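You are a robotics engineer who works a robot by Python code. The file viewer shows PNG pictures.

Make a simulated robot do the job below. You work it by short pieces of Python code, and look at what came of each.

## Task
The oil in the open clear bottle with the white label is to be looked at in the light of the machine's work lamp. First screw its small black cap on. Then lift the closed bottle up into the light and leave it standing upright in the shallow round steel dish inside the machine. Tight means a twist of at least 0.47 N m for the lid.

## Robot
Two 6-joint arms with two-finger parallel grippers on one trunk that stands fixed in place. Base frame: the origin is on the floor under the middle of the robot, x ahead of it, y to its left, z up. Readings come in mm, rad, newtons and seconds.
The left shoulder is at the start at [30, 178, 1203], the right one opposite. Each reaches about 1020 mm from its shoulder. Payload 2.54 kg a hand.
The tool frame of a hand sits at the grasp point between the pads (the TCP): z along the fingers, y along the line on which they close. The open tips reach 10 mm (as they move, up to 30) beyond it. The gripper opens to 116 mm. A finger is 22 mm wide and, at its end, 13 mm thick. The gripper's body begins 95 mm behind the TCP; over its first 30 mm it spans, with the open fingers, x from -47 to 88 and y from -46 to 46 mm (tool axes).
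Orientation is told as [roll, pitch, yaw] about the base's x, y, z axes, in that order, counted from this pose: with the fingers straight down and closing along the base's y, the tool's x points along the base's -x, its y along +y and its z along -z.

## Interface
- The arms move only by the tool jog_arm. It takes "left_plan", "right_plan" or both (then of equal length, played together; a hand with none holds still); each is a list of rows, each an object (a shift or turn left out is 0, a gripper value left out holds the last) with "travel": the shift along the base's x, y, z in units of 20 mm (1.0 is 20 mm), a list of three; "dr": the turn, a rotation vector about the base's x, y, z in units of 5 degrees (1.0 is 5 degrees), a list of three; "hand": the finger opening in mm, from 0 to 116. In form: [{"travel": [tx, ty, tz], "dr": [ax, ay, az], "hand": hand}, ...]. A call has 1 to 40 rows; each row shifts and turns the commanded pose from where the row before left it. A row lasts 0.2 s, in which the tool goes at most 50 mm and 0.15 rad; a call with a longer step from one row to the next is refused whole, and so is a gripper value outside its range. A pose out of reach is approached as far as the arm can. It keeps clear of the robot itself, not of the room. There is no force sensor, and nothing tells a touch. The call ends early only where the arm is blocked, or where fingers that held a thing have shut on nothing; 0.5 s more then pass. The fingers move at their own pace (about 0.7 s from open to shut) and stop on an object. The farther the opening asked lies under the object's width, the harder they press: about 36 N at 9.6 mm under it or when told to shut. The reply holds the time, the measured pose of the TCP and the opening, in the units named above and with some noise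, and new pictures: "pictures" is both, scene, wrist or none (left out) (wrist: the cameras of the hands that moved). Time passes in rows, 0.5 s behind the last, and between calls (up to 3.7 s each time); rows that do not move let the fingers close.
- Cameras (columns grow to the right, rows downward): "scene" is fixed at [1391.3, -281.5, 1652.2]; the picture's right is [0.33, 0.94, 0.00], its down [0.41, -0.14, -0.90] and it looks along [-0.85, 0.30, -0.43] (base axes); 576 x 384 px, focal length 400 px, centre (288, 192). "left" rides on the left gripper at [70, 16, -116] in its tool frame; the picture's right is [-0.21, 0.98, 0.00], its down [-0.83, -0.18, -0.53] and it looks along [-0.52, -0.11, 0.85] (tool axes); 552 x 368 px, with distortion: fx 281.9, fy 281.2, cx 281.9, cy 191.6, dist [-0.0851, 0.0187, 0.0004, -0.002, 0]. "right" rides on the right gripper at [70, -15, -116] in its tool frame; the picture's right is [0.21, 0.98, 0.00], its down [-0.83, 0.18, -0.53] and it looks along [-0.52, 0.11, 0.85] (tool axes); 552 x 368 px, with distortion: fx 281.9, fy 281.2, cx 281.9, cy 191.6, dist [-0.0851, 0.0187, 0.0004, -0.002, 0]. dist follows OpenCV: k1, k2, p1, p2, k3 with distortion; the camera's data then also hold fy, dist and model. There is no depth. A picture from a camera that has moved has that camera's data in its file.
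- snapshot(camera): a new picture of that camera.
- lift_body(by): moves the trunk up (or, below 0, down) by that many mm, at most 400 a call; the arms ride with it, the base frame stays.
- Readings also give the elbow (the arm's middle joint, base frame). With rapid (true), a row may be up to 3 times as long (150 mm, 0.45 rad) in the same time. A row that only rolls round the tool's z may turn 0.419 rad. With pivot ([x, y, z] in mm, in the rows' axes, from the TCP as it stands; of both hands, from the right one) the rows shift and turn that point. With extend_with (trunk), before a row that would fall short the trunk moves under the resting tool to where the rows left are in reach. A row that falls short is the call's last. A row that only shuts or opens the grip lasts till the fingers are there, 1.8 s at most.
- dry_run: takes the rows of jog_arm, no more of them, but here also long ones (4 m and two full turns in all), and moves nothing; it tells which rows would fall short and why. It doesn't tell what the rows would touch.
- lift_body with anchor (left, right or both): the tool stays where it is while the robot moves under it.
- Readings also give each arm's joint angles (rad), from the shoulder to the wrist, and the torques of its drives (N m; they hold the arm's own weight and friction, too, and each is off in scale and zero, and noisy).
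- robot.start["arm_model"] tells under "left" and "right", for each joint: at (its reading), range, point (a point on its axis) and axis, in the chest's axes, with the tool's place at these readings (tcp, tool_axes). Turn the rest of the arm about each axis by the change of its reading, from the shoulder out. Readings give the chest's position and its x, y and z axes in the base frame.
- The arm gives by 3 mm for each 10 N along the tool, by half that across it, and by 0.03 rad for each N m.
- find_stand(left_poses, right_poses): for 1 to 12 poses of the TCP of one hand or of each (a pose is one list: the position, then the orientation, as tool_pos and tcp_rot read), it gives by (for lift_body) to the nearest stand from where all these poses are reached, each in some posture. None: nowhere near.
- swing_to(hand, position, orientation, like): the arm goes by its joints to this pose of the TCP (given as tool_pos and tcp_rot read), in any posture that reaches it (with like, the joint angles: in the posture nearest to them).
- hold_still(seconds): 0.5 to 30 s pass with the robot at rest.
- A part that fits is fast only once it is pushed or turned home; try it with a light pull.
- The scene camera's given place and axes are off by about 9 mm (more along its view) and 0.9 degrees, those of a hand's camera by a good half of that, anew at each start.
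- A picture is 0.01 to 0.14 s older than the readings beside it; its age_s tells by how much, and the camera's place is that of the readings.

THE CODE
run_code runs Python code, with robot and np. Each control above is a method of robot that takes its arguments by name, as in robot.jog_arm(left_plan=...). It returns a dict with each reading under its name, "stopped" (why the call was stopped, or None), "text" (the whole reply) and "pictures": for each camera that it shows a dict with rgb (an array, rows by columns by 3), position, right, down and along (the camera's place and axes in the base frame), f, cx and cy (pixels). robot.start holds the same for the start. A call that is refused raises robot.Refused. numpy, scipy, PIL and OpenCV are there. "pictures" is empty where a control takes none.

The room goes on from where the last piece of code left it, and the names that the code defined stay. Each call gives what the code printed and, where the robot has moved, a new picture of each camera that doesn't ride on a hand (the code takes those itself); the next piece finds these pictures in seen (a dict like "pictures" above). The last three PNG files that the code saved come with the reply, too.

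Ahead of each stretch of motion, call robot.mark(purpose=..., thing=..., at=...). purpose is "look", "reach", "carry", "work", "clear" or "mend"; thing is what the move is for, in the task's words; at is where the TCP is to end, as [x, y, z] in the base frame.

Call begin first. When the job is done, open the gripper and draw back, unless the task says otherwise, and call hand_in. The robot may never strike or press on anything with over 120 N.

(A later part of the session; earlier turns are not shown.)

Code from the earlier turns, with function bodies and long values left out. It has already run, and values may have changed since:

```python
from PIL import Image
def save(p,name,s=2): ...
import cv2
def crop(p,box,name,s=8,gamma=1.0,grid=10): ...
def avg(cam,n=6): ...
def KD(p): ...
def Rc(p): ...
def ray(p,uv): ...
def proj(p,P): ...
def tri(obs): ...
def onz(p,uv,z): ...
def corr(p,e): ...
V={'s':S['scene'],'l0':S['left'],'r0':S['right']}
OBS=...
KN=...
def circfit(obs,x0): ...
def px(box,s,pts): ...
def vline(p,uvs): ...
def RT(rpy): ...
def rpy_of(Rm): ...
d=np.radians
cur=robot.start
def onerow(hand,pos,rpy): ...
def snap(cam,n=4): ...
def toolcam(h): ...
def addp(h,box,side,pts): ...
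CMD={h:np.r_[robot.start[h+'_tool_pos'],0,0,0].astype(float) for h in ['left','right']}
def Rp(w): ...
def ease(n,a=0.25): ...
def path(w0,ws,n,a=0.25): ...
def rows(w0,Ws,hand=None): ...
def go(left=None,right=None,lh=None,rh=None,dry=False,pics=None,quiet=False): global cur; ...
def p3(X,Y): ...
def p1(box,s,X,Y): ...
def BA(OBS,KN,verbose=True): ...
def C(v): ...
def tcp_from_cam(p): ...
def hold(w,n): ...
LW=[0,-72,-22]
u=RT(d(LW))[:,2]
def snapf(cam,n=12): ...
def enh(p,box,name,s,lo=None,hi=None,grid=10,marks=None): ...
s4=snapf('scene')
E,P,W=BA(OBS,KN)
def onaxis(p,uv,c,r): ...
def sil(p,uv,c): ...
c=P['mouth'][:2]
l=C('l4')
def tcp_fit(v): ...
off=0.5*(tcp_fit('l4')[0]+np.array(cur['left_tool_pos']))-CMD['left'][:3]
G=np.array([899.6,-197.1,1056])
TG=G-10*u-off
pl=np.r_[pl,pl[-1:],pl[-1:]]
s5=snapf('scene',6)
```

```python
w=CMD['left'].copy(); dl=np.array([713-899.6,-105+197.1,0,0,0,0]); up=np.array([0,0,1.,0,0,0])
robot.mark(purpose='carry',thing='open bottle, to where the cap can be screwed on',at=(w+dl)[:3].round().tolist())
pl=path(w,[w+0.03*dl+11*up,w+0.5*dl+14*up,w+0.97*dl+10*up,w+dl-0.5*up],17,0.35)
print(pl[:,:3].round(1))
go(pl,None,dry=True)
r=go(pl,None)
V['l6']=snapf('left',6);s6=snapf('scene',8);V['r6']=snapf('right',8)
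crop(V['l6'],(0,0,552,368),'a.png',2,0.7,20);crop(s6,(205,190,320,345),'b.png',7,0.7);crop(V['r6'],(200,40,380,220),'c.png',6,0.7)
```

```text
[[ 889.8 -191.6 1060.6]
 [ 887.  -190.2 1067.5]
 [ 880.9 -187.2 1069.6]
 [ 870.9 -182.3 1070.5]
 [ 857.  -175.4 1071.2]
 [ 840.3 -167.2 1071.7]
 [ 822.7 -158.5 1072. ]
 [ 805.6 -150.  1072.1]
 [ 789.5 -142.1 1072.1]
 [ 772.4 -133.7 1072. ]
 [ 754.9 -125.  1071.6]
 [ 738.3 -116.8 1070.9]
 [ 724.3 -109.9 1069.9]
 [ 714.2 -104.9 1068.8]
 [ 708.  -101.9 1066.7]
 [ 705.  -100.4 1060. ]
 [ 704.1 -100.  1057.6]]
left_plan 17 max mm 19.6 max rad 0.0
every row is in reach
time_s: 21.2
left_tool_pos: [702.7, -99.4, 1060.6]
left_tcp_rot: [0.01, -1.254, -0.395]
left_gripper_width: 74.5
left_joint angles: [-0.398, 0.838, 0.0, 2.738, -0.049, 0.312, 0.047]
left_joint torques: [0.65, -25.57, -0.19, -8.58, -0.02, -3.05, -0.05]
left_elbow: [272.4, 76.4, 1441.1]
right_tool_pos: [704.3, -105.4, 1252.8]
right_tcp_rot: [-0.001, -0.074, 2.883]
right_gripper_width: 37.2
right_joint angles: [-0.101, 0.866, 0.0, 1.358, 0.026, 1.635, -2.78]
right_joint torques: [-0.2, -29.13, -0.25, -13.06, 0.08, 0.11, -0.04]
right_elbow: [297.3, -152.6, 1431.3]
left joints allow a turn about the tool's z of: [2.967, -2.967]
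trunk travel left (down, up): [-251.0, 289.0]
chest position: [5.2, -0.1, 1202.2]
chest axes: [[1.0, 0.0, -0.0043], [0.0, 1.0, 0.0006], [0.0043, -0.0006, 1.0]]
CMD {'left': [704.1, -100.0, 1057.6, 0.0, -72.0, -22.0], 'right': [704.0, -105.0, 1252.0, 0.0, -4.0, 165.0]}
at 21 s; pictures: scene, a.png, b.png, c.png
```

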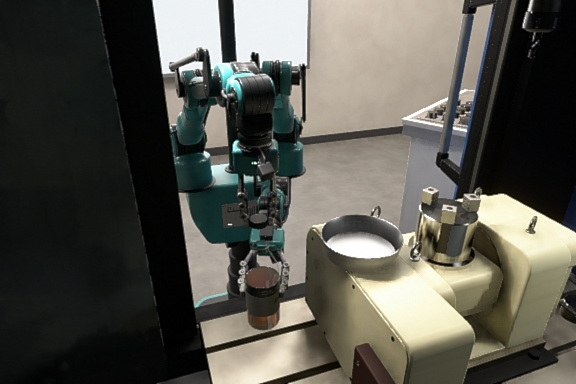

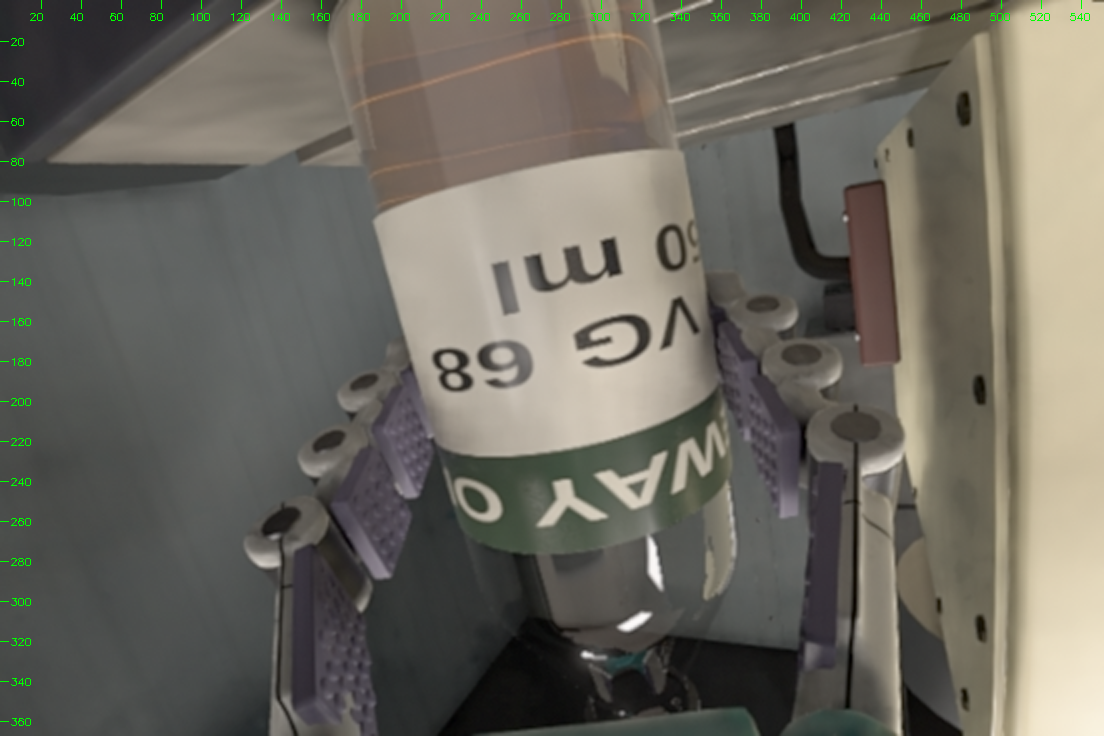

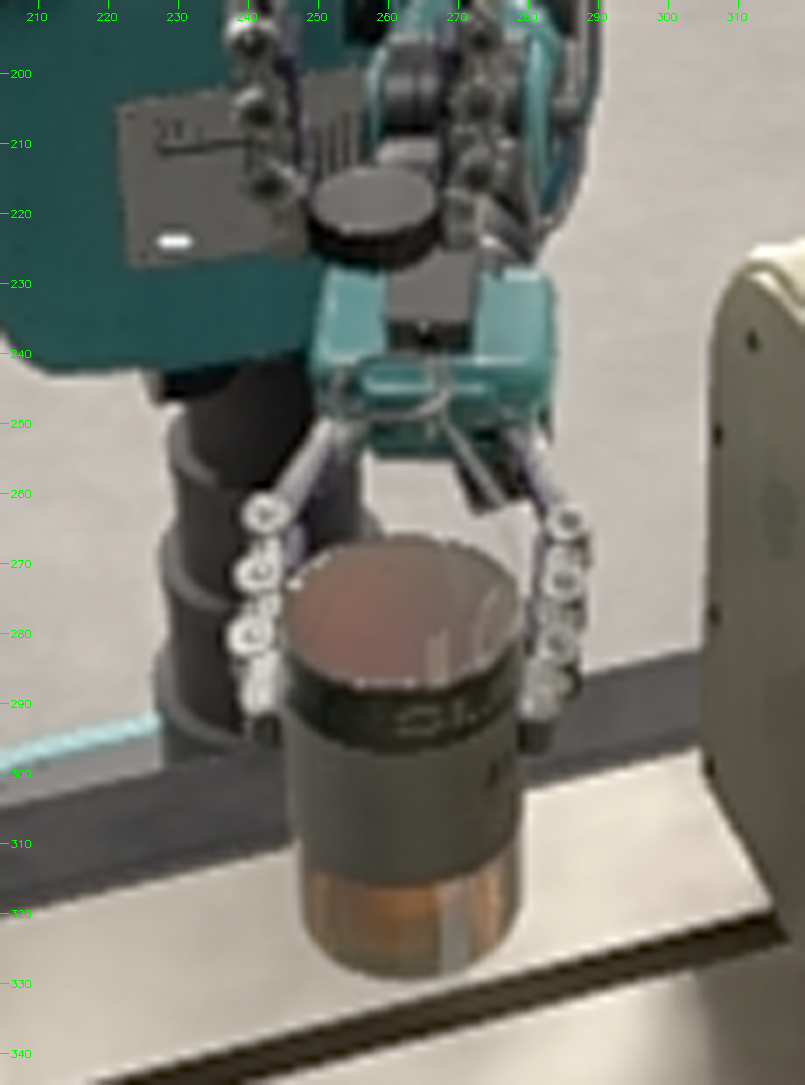

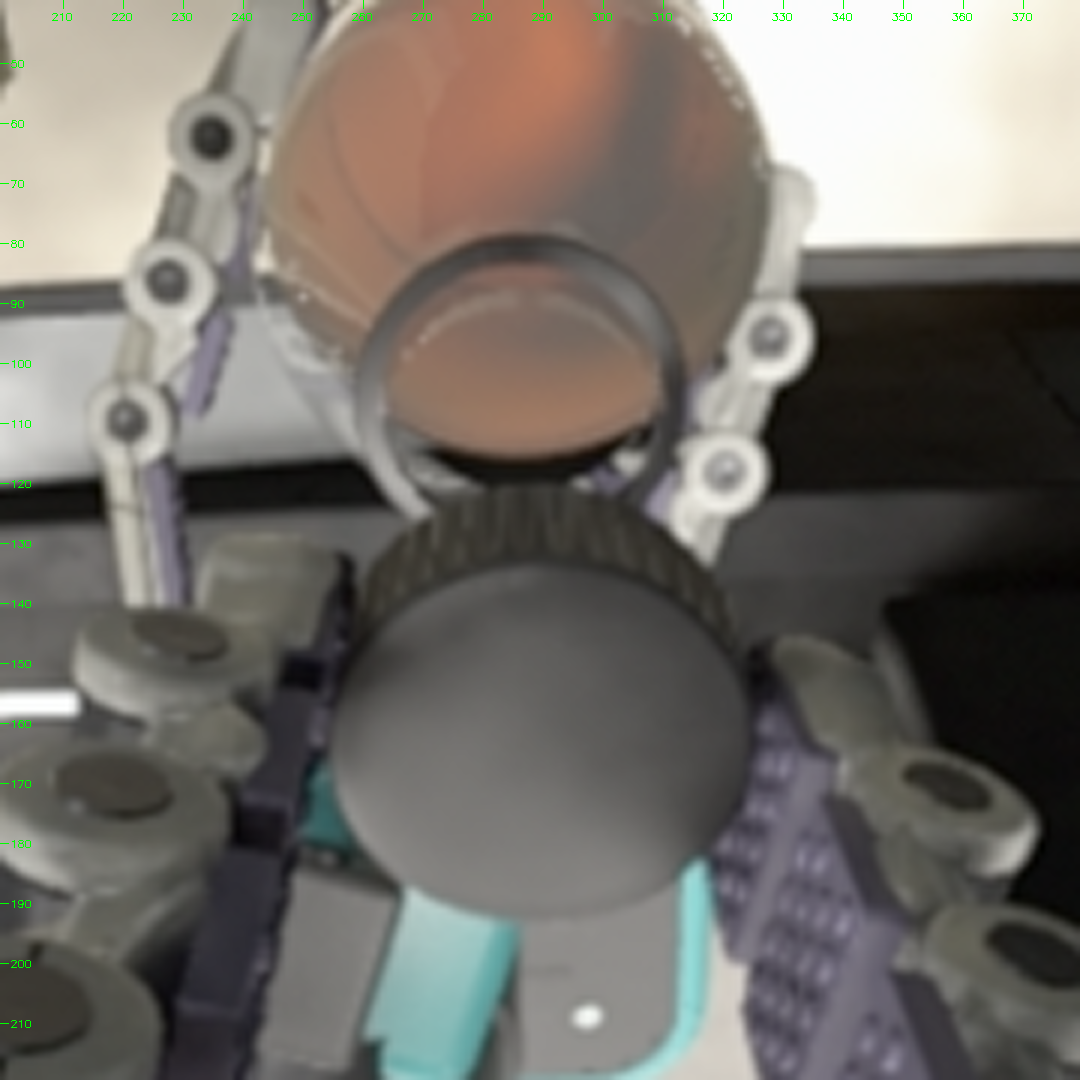

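```python
rc=C('r4'); print(V['r6']['position'],V['r4']['position'])
sc_=C('s')
ring_r=px((200,40),6,[(354,405),(375,325),(440,256),(520,232),(600,250),(665,312),(689,395),(672,470),(372,475)])
ring_s=px((205,190),7,[(322,392),(388,424),(453,388),(388,354)])
print('ring',circfit([(rc,ring_r),(sc_,ring_s)],[712,-105,1175,18.5]))
cap_r=px((200,40),6,[(329,735),(360,835),(440,898),(540,919),(640,898),(720,830),(753,725),(540,562),(420,598),(660,595)])
cap_s=px((205,190),7,[(311,203),(375,236),(439,198),(375,165)])
capf=circfit([(rc,cap_r),(sc_,cap_s)],[703,-105,1234,18.5]);print('cap',capf)
def circ(c,z,r,n=60):
    t=np.linspace(0,2*np.pi,n,endpoint=False); return np.c_[c[0]+r*np.cos(t),c[1]+r*np.sin(t),0*t+z]
rf=circfit([(rc,ring_r),(sc_,ring_s)],[712,-105,1175,18.5])[0]; cf=capf[0]
M=np.r_[circ(rf,rf[2],rf[3]),circ(cf,cf[2],cf[3]),circ(cf,cf[2]-14.5,cf[3]),circ(rf,963,39),circ(rf,1089,39)]
enh(V['r6'],(230,20,350,200),'a.png',6,0,220,marks=proj(rc,M));enh(s6,(230,205,295,335),'b.png',9,0,200,marks=proj(sc_,M))
print(tcp_fit('r4'))
```

```text
[ 783.3 -110.9 1362.3] [ 783.1 -111.1 1362.2]
ring (array([ 712.8, -104.9, 1172.9,   19.3]), np.float64(0.64))
cap (array([ 703.2, -105.9, 1234.1,   18.4]), np.float64(0.72))
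(array([ 704.14922061, -105.91084433, 1251.53798501]), array([[ 0.96382283, -0.25683653, -0.07127796],
       [-0.25603689, -0.96645397,  0.02029356],
       [-0.074099  , -0.00130961, -0.99725003]]))
at 21 s; pictures: a.png, b.png
```

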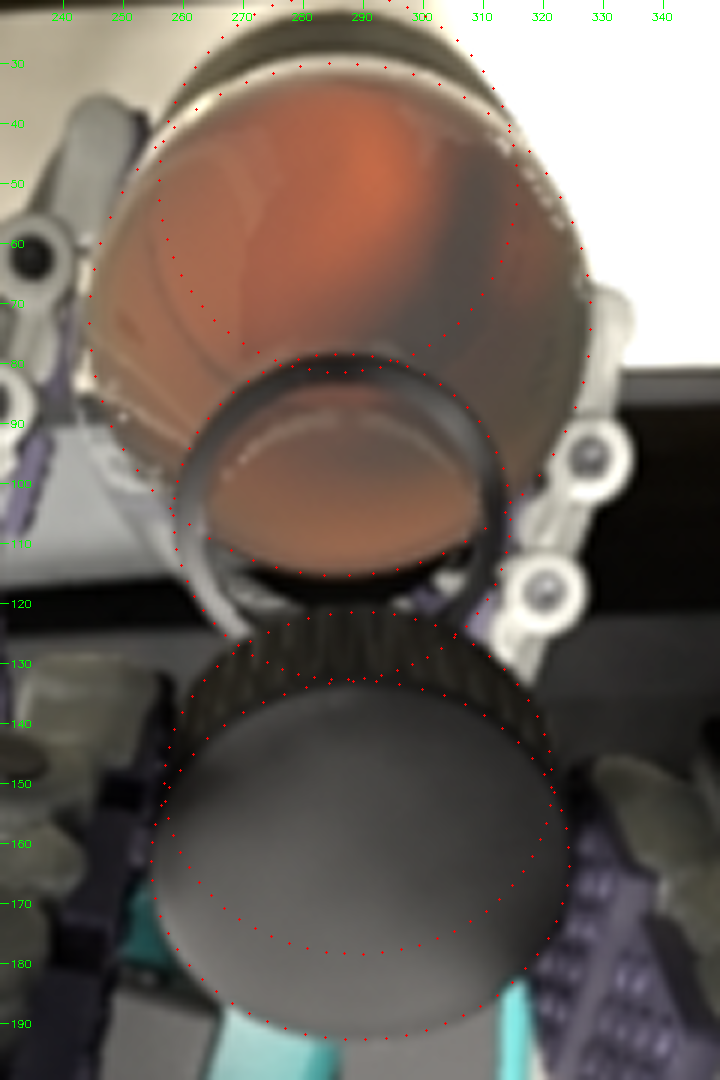

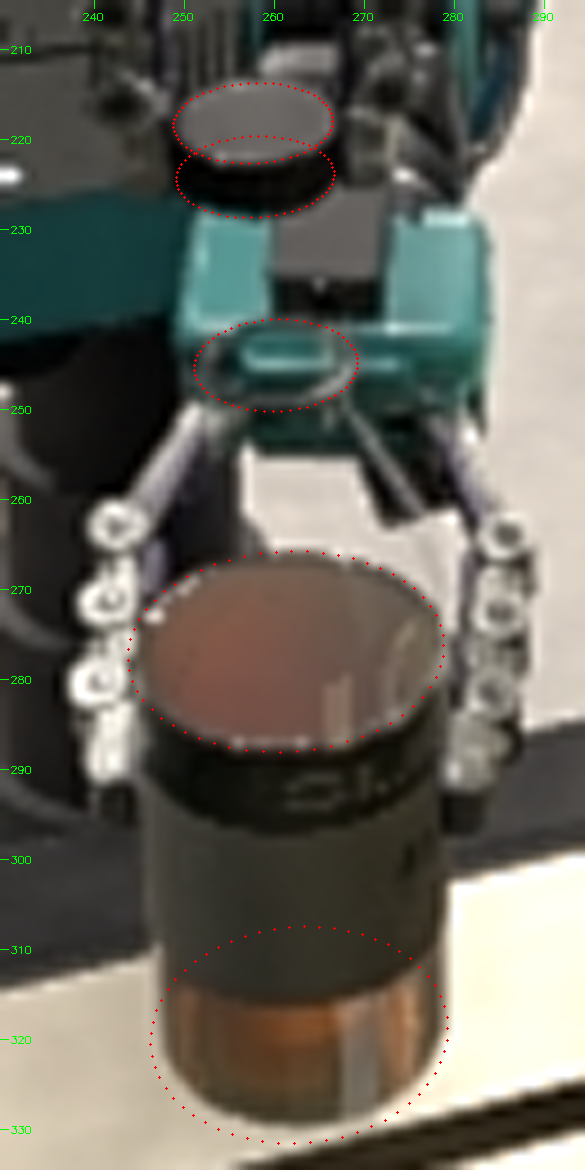

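```python
robot.mark(purpose='carry',thing='small black cap, onto the bottle mouth',at=[713.6,-104,1211])
pr=path(CMD['right'],[[712.5,-104.1,1238,0,-4,165],[713.6,-104,1226,0,-4,165]],6,0.4)
pl=path(CMD['left'],[CMD['left']-2*up],6,0.4)
r=go(pl,pr)
s7=snapf('scene',8);V['r7']=snapf('right',8);V['l7']=snapf('left',6)
rc=C('r7');T,Rt=tcp_fit('r7');print(T,np.degrees(rpy_of(Rt)))
M=np.r_[circ(rf,rf[2],rf[3]),circ(rf,cf[2]-26,cf[3]),circ(rf,cf[2]-26-14.5,cf[3]),circ(rf,1088,39)]
enh(V['r7'],(220,30,360,200),'a.png',6,0,220,marks=proj(rc,M));enh(s7,(235,215,290,265),'b.png',16,0,160);enh(s7,(235,215,290,265),'c.png',16,0,160,marks=proj(sc_,M))
```

```text
time_s: 22.8
left_tool_pos: [702.2, -99.2, 1060.4]
left_tcp_rot: [0.011, -1.26, -0.394]
left_gripper_width: 74.5
left_joint angles: [-0.396, 0.843, 0.0, 2.742, -0.047, 0.309, 0.045]
left_joint torques: [0.33, -23.4, -0.09, -7.25, -0.18, -0.18, 0.08]
left_elbow: [276.7, 75.8, 1437.4]
right_tool_pos: [713.1, -104.1, 1226.7]
right_tcp_rot: [-0.001, -0.074, 2.883]
right_gripper_width: 37.2
right_joint angles: [-0.101, 0.899, 0.0, 1.414, 0.026, 1.635, -2.782]
right_joint torques: [0.36, -28.87, -0.26, -13.01, 0.03, 0.16, -0.05]
right_elbow: [303.8, -147.9, 1424.8]
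left joints allow a turn about the tool's z of: [2.967, -2.967]
right joints allow a turn about the tool's z of: [5.76, -0.175]
trunk travel left (down, up): [-251.0, 289.0]
chest position: [3.9, -0.5, 1200.9]
chest axes: [[1.0, 0.0, -0.0032], [0.0, 1.0, 0.0004], [0.0032, -0.0004, 1.0]]
CMD {'left': [704.1, -100.0, 1055.6, 0.0, -72.0, -22.0], 'right': [713.6, -104.0, 1226.0, 0.0, -4.0, 165.0]}
[ 714.26660693 -104.73438146 1226.76569364] [ -0.12557367  -4.26642268 165.07671443]
at 23 s; pictures: scene, a.png, b.png, c.png
```

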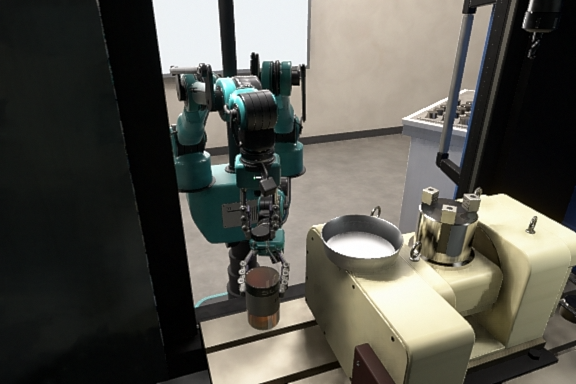

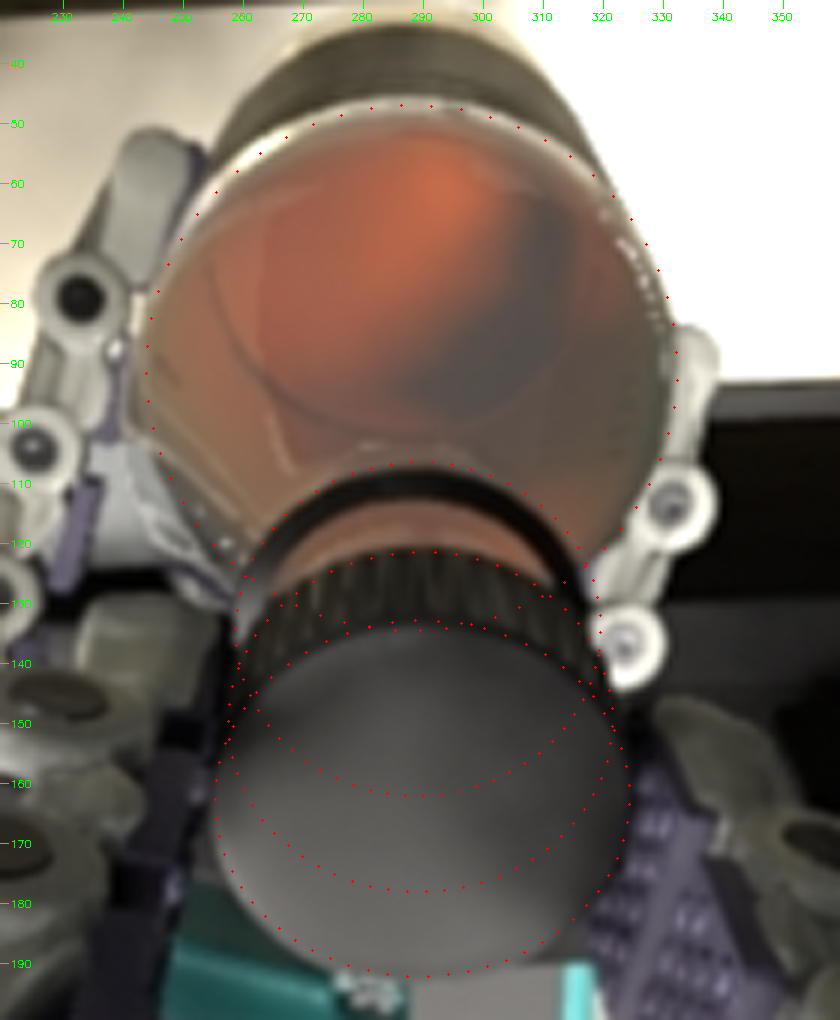

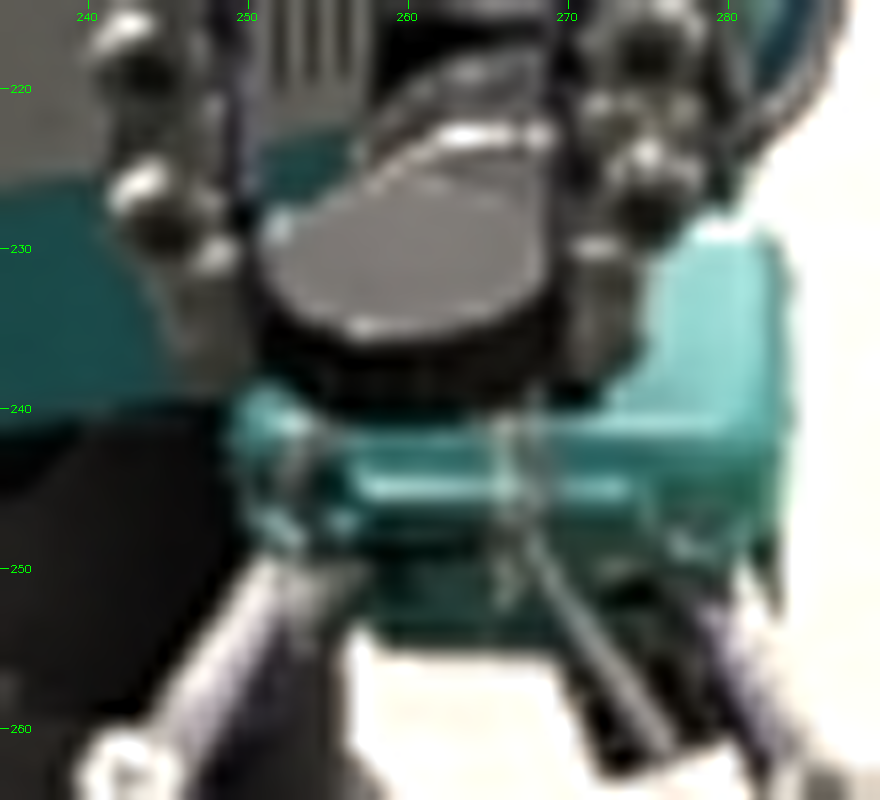

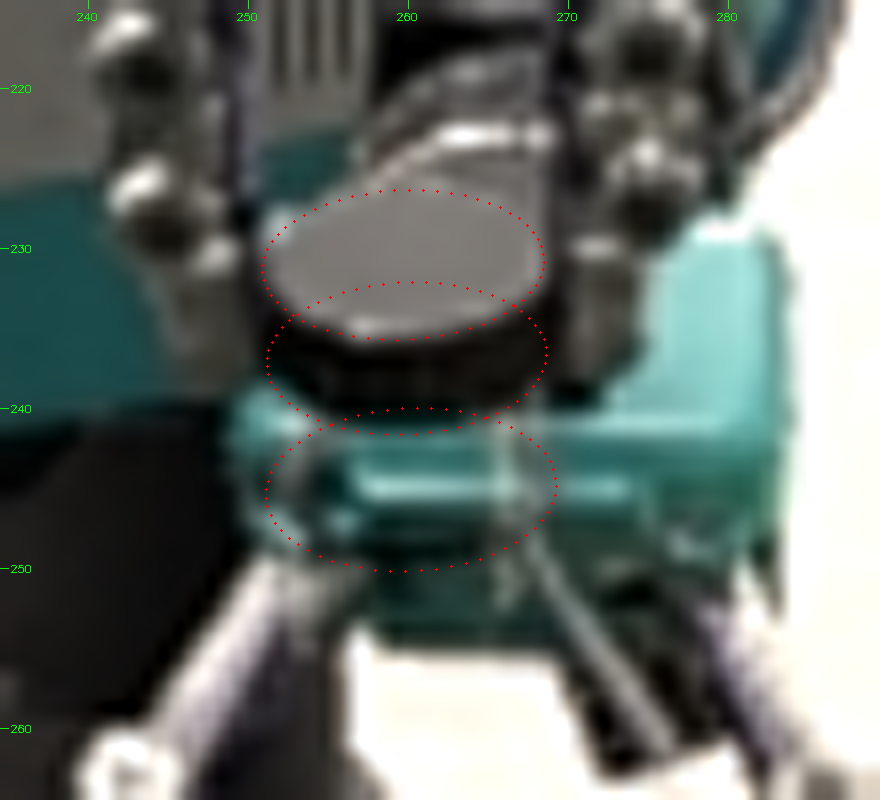

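```python
pr=path(CMD['right'],[[713.3,-103.7,1212,0,-4,165]],5,0.4)
r=go(None,pr)
def look(tag,zc=None):
    global s_last
    s_last=snapf('scene',6);V['r'+tag]=snapf('right',6);V['l'+tag]=snapf('left',4)
    T,Rt=tcp_fit('r'+tag);print('tcp by cam',T.round(1),np.degrees(rpy_of(Rt)).round(2))
    enh(V['r'+tag],(220,40,360,210),'a.png',6,0,200);enh(s_last,(230,215,295,275),'b.png',14,0,170);enh(V['l'+tag],(150,0,400,368),'c.png',3,0,200)
look('8')
```

```text
time_s: 24.1
left_tool_pos: [702.3, -98.8, 1059.0]
left_tcp_rot: [0.008, -1.262, -0.392]
left_gripper_width: 74.5
left_joint angles: [-0.396, 0.845, 0.0, 2.744, -0.045, 0.307, 0.044]
left_joint torques: [0.13, -23.74, -0.09, -7.7, 0.07, -0.18, -0.08]
left_elbow: [276.7, 75.8, 1437.4]
right_tool_pos: [712.4, -102.4, 1214.0]
right_tcp_rot: [0.0, -0.071, 2.885]
right_gripper_width: 37.2
right_joint angles: [-0.101, 0.885, 0.0, 1.464, 0.024, 1.634, -2.78]
right_joint torques: [-0.11, -27.7, -0.3, -12.16, 0.24, 0.35, -0.06]
right_elbow: [300.3, -150.0, 1428.8]
right joints allow a turn about the tool's z of: [5.76, -0.175]
trunk travel left (down, up): [-251.0, 289.0]
chest position: [3.7, -0.4, 1200.9]
chest axes: [[1.0, 0.0, -0.003], [0.0, 1.0, 0.0003], [0.003, -0.0003, 1.0]]
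CMD {'left': [704.1, -100.0, 1055.6, 0.0, -72.0, -22.0], 'right': [713.3, -103.7, 1212.0, 0.0, -4.0, 165.0]}
tcp by cam [ 714.  -103.8 1214.3] [ -0.02  -4.08 165.16]
at 24 s; pictures: scene, a.png, b.png, c.png
```

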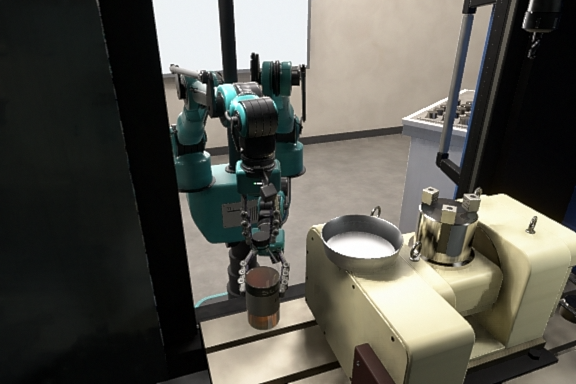

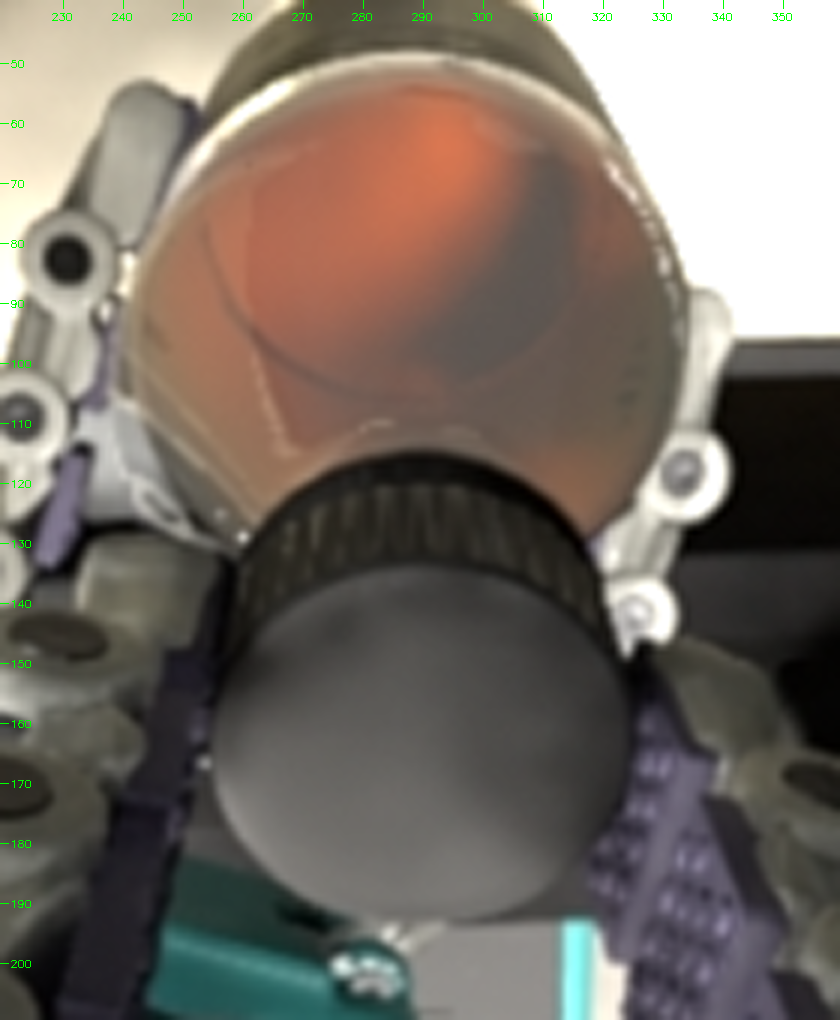

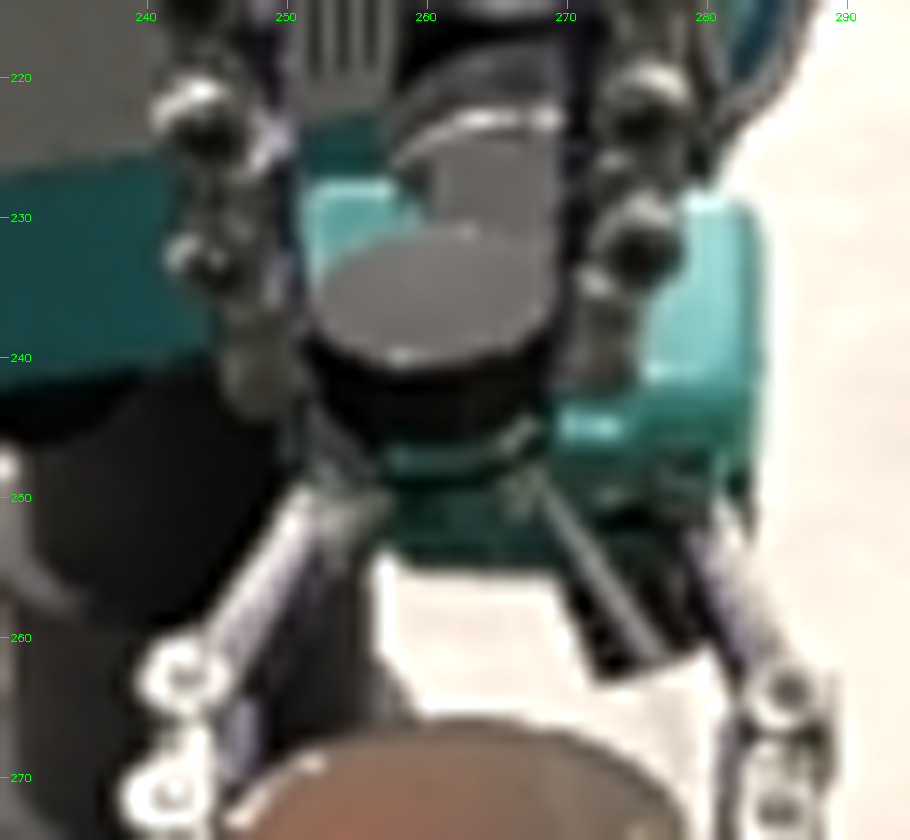

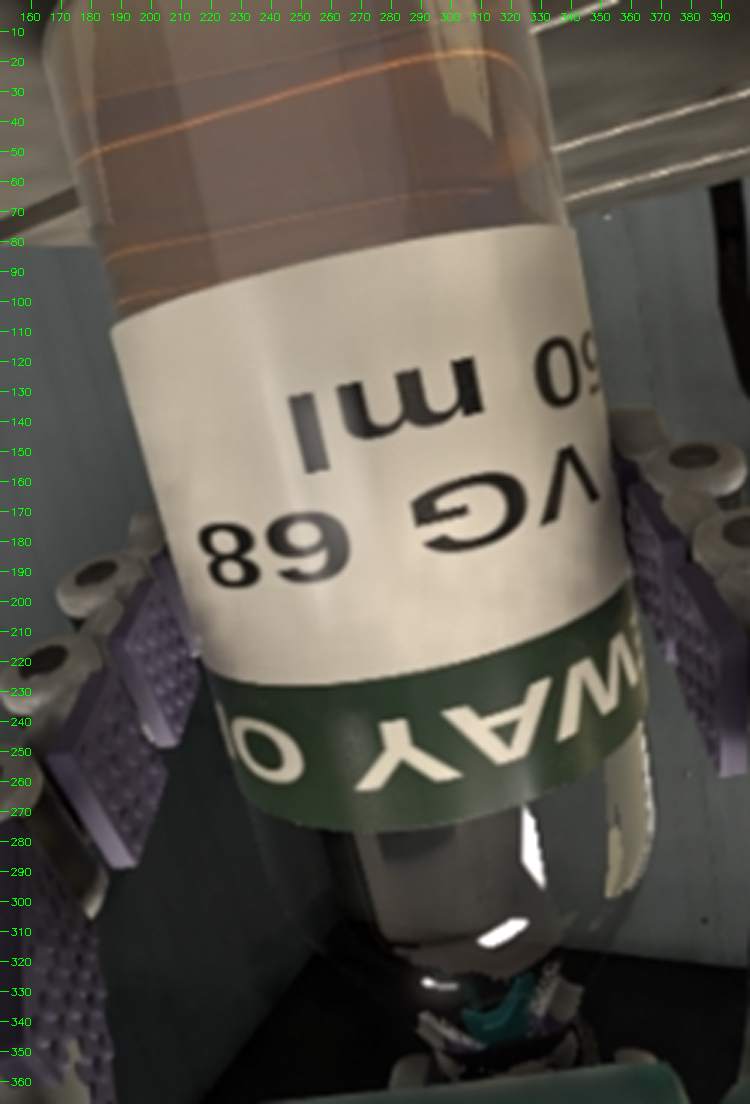

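```python
AX=np.array([712.2,-103.3])
def screw(y1,z1,n,a=0.15):
    w=CMD['right']; s=ease(n,a); yaw=w[5]+(y1-w[5])*s; z=w[2]+(z1-w[2])*s
    return np.c_[AX[0]-np.cos(d(yaw)),AX[1]-np.sin(d(yaw)),z,0*s,0*s-4,yaw]
def brief(r):
    for h in ['left','right']:
        print(h,r[h+'_tool_pos'],np.degrees(r[h+'_tcp_rot']).round(1),r[h+'_gripper_width'],'q7',r[h+'_joint angles'][6],'tq',r[h+'_joint torques'],'cmd',CMD[h].round(1))
robot.mark(purpose='work',thing='small black cap: screw it on clockwise until tight',at=[712,-103,1209])
pr=screw(-25,1209.5,26,0.12)
go(None,pr,dry=True)
r=go(None,pr,quiet=True);brief(r)
look('9')
```

```text
right_plan 26 max mm 0.2 max rad 0.14
every row is in reach
left [701.4, -99.0, 1060.2] [  1.1 -72.7 -23.2] 74.5 q7 0.037 tq [0.46, -23.14, -0.19, -7.68, 0.11, 0.05, 0.18] cmd [ 704.1 -100.  1055.6    0.   -72.   -22. ]
right [710.8, -102.9, 1212.8] [ -0.3  -4.3 -24.6] 37.2 q7 0.557 tq [-0.77, -26.35, -0.24, -11.39, 0.27, 1.15, 0.06] cmd [ 711.3 -102.9 1209.5    0.    -4.   -25. ]
tcp by cam [ 711.2 -103.5 1211.7] [ -0.22  -4.22 -24.62]
at 30 s; pictures: scene, a.png, b.png, c.png
```

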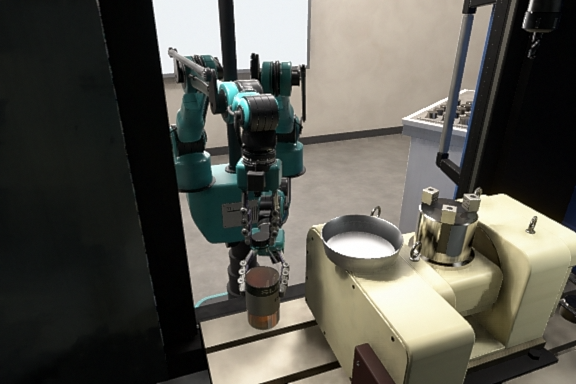

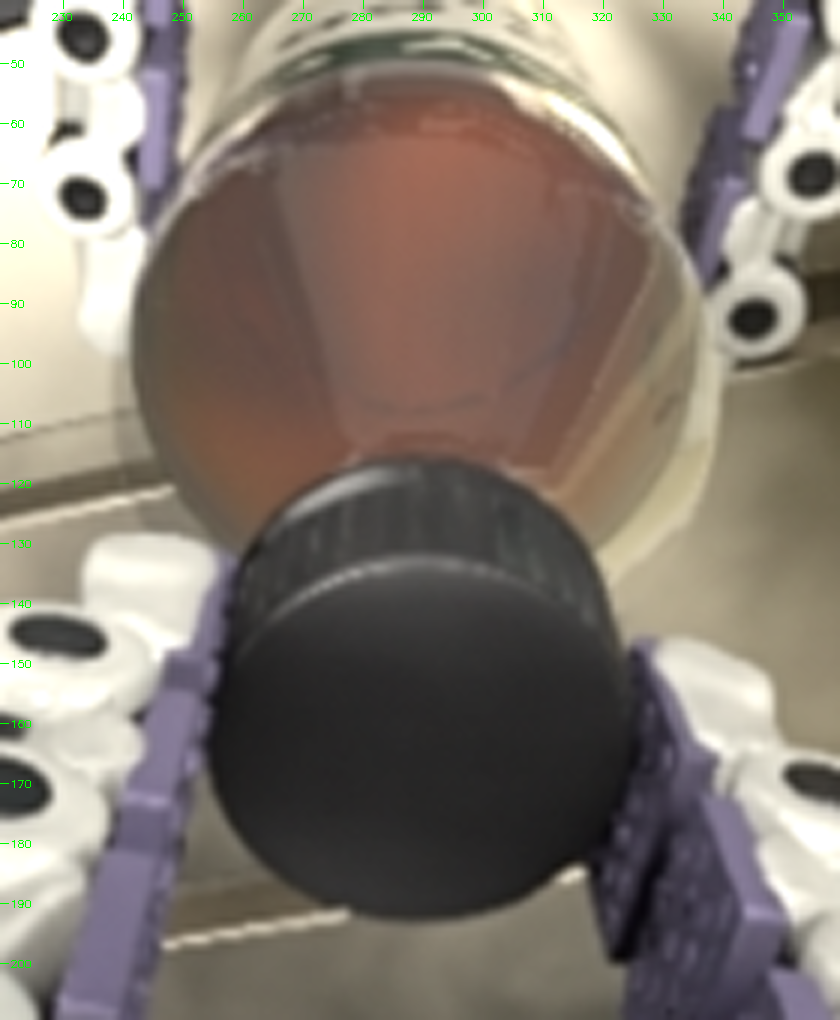

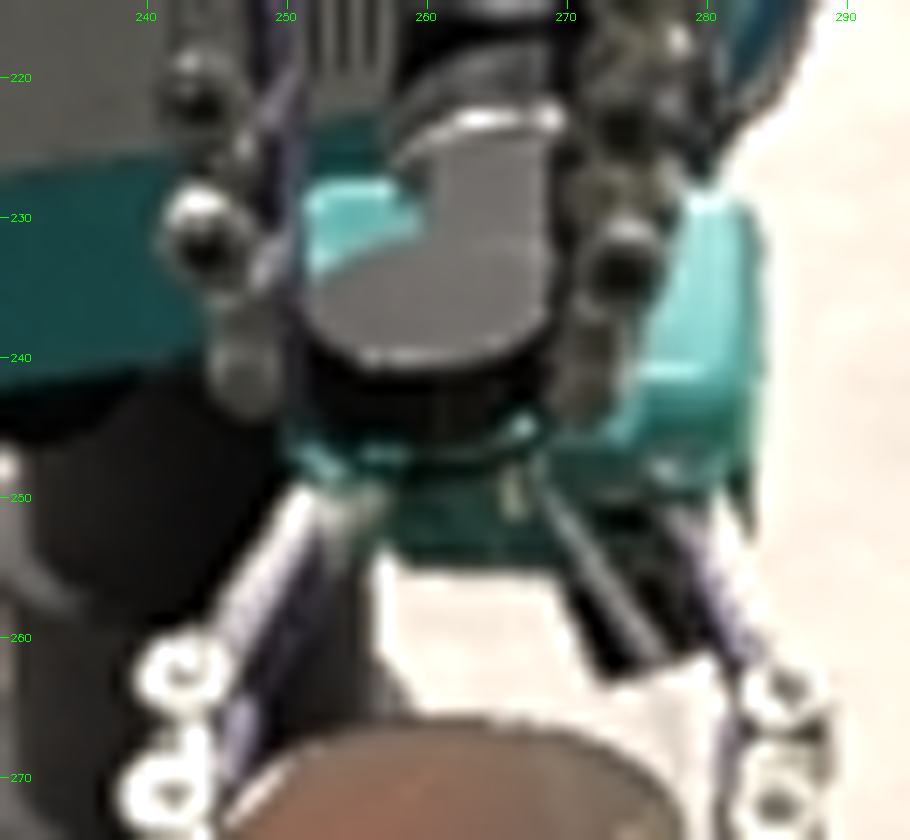

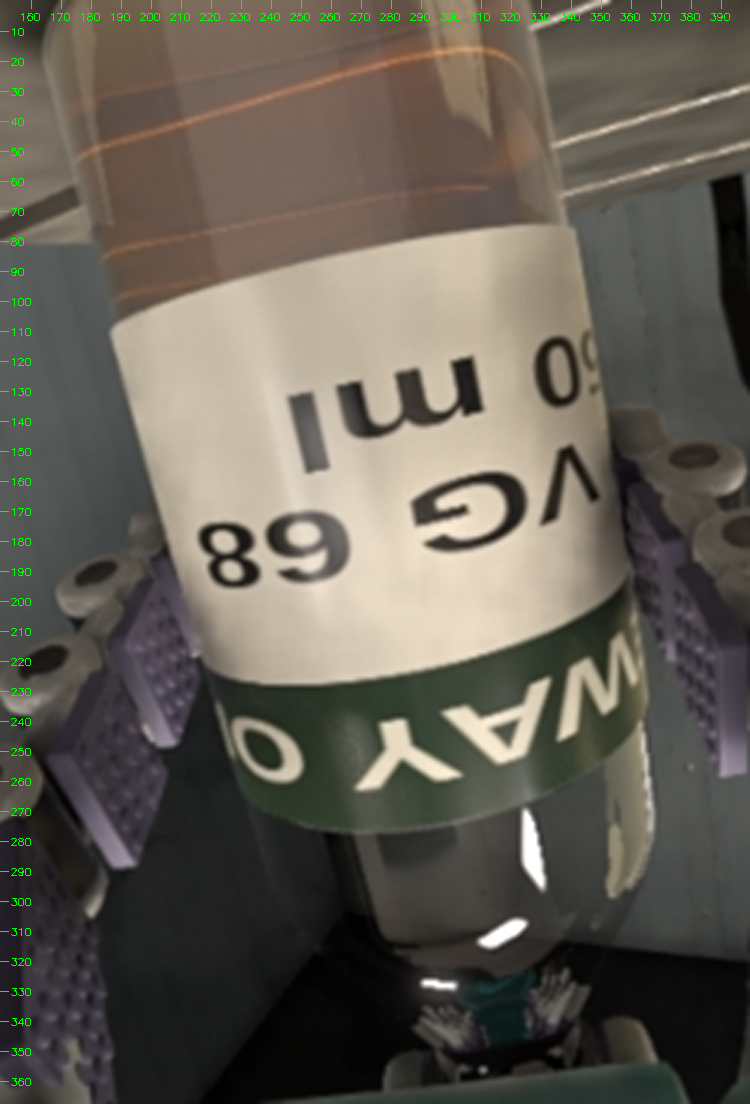

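```python
AX=np.array([712.9,-103.5])
for y1,n in [(-85,9),(-120,6),(-145,4),(-163,3)]:
    z1=1209.5+(y1+25)/360*3
    r=go(None,screw(y1,z1,n,0.15),quiet=True);brief(r)
    if r['stopped'] or abs(r['right_joint torques'][6])>0.25: break
look('10')
```

```text
left [701.4, -98.7, 1060.2] [  0.2 -72.5 -22.6] 74.5 q7 0.007 tq [-1.61, -22.85, -0.07, -7.69, 0.32, -0.12, 0.09] cmd [ 704.1 -100.  1055.6    0.   -72.   -22. ]
right [710.9, -102.9, 1211.1] [ -0.6  -4.2 -84.4] 37.2 q7 1.609 tq [-1.45, -26.94, -0.26, -11.96, 0.91, -0.41, 0.37] cmd [ 712.8 -102.5 1209.     0.    -4.   -85. ]
tcp by cam [ 712.1 -102.8 1210.8] [ -0.6   -4.15 -84.39]
at 32 s; pictures: scene, a.png, b.png, c.png
```

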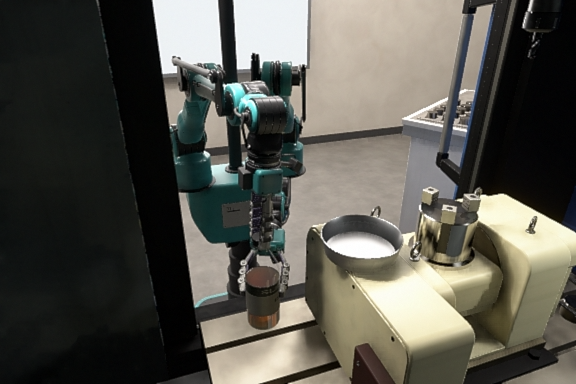

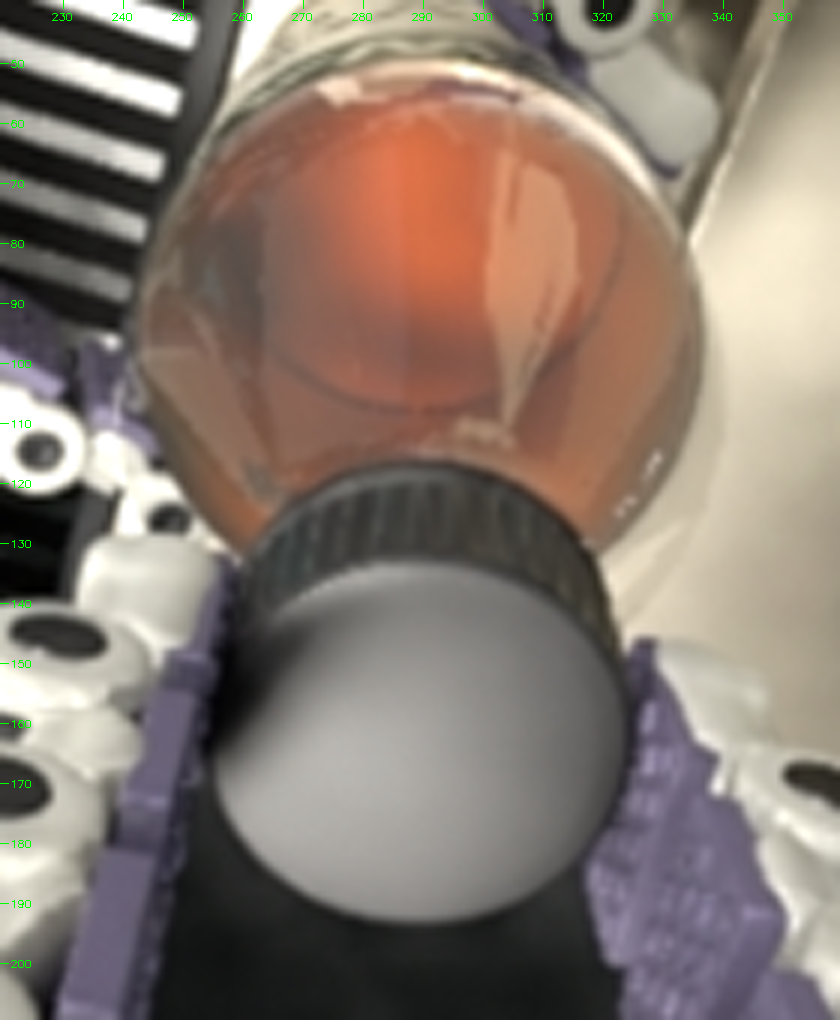

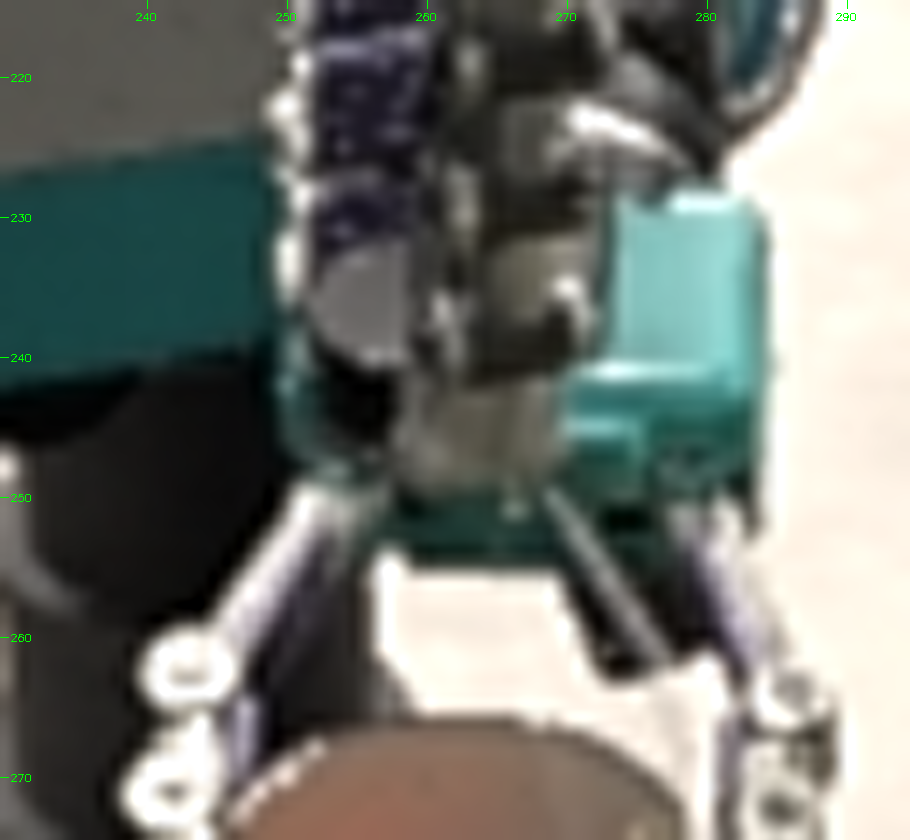

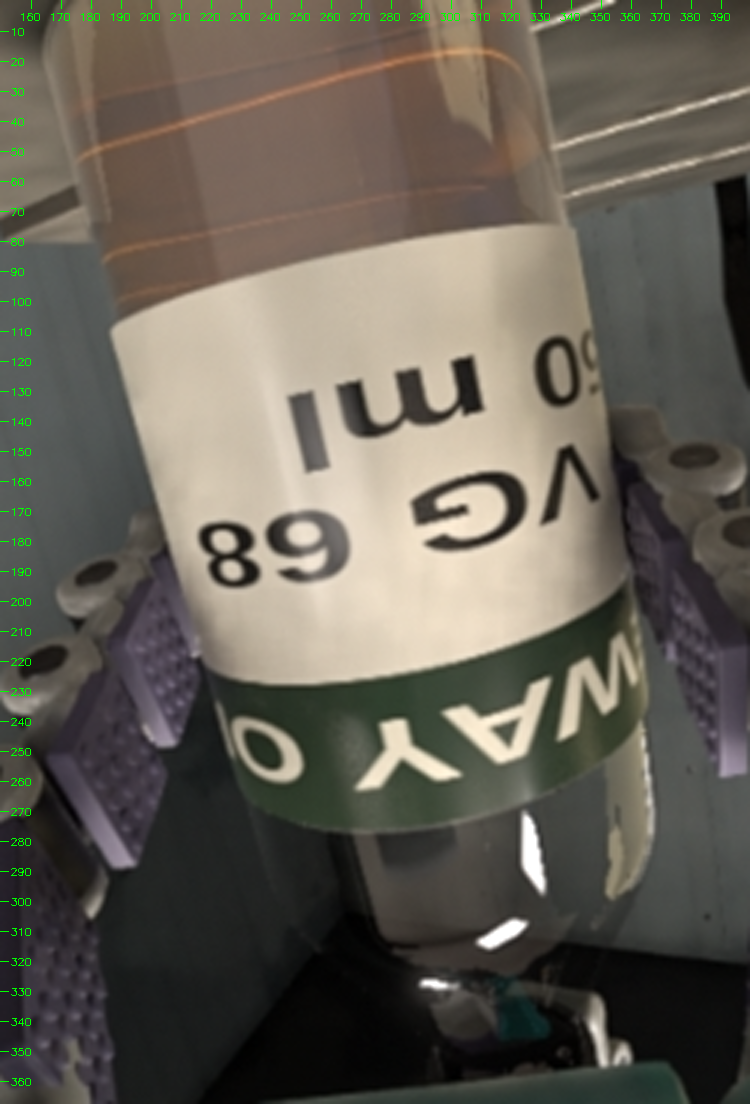

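```python
AX=np.array([712.6,-103.9])
for i in range(4):
    w=CMD['right']
    r=go(None,screw(w[5]-8,w[2]-0.05,2,0.3),quiet=True);brief(r)
    if r['stopped'] or abs(r['right_joint torques'][6])>0.68: break
look('11')
```

```text
left [701.4, -98.6, 1060.2] [ -0.1 -72.5 -22.7] 74.5 q7 -0.026 tq [-2.83, -22.9, -0.11, -7.73, 0.48, -0.2, 0.1] cmd [ 704.1 -100.  1055.6    0.   -72.   -22. ]
right [710.9, -102.6, 1211.1] [ -0.7  -4.1 -92.1] 37.2 q7 1.742 tq [-1.6, -27.8, -0.27, -11.91, 0.65, -0.35, 0.62] cmd [ 712.7 -102.9 1209.     0.    -4.   -93. ]
left [701.5, -99.1, 1060.1] [  0.2 -72.2 -23.5] 74.5 q7 -0.051 tq [-3.18, -23.55, -0.04, -7.54, 0.62, -0.53, 0.22] cmd [ 704.1 -100.  1055.6    0.   -72.   -22. ]
right [711.2, -103.2, 1210.8] [  0.   -4.2 -99.6] 37.2 q7 1.874 tq [-1.76, -27.58, -0.37, -12.16, 0.64, -0.31, 0.79] cmd [ 712.8 -102.9 1208.9    0.    -4.  -101. ]
tcp by cam [ 713.5 -104.1 1211.2] [  0.02  -4.28 -99.56]
at 34 s; pictures: scene, a.png, b.png, c.png
```

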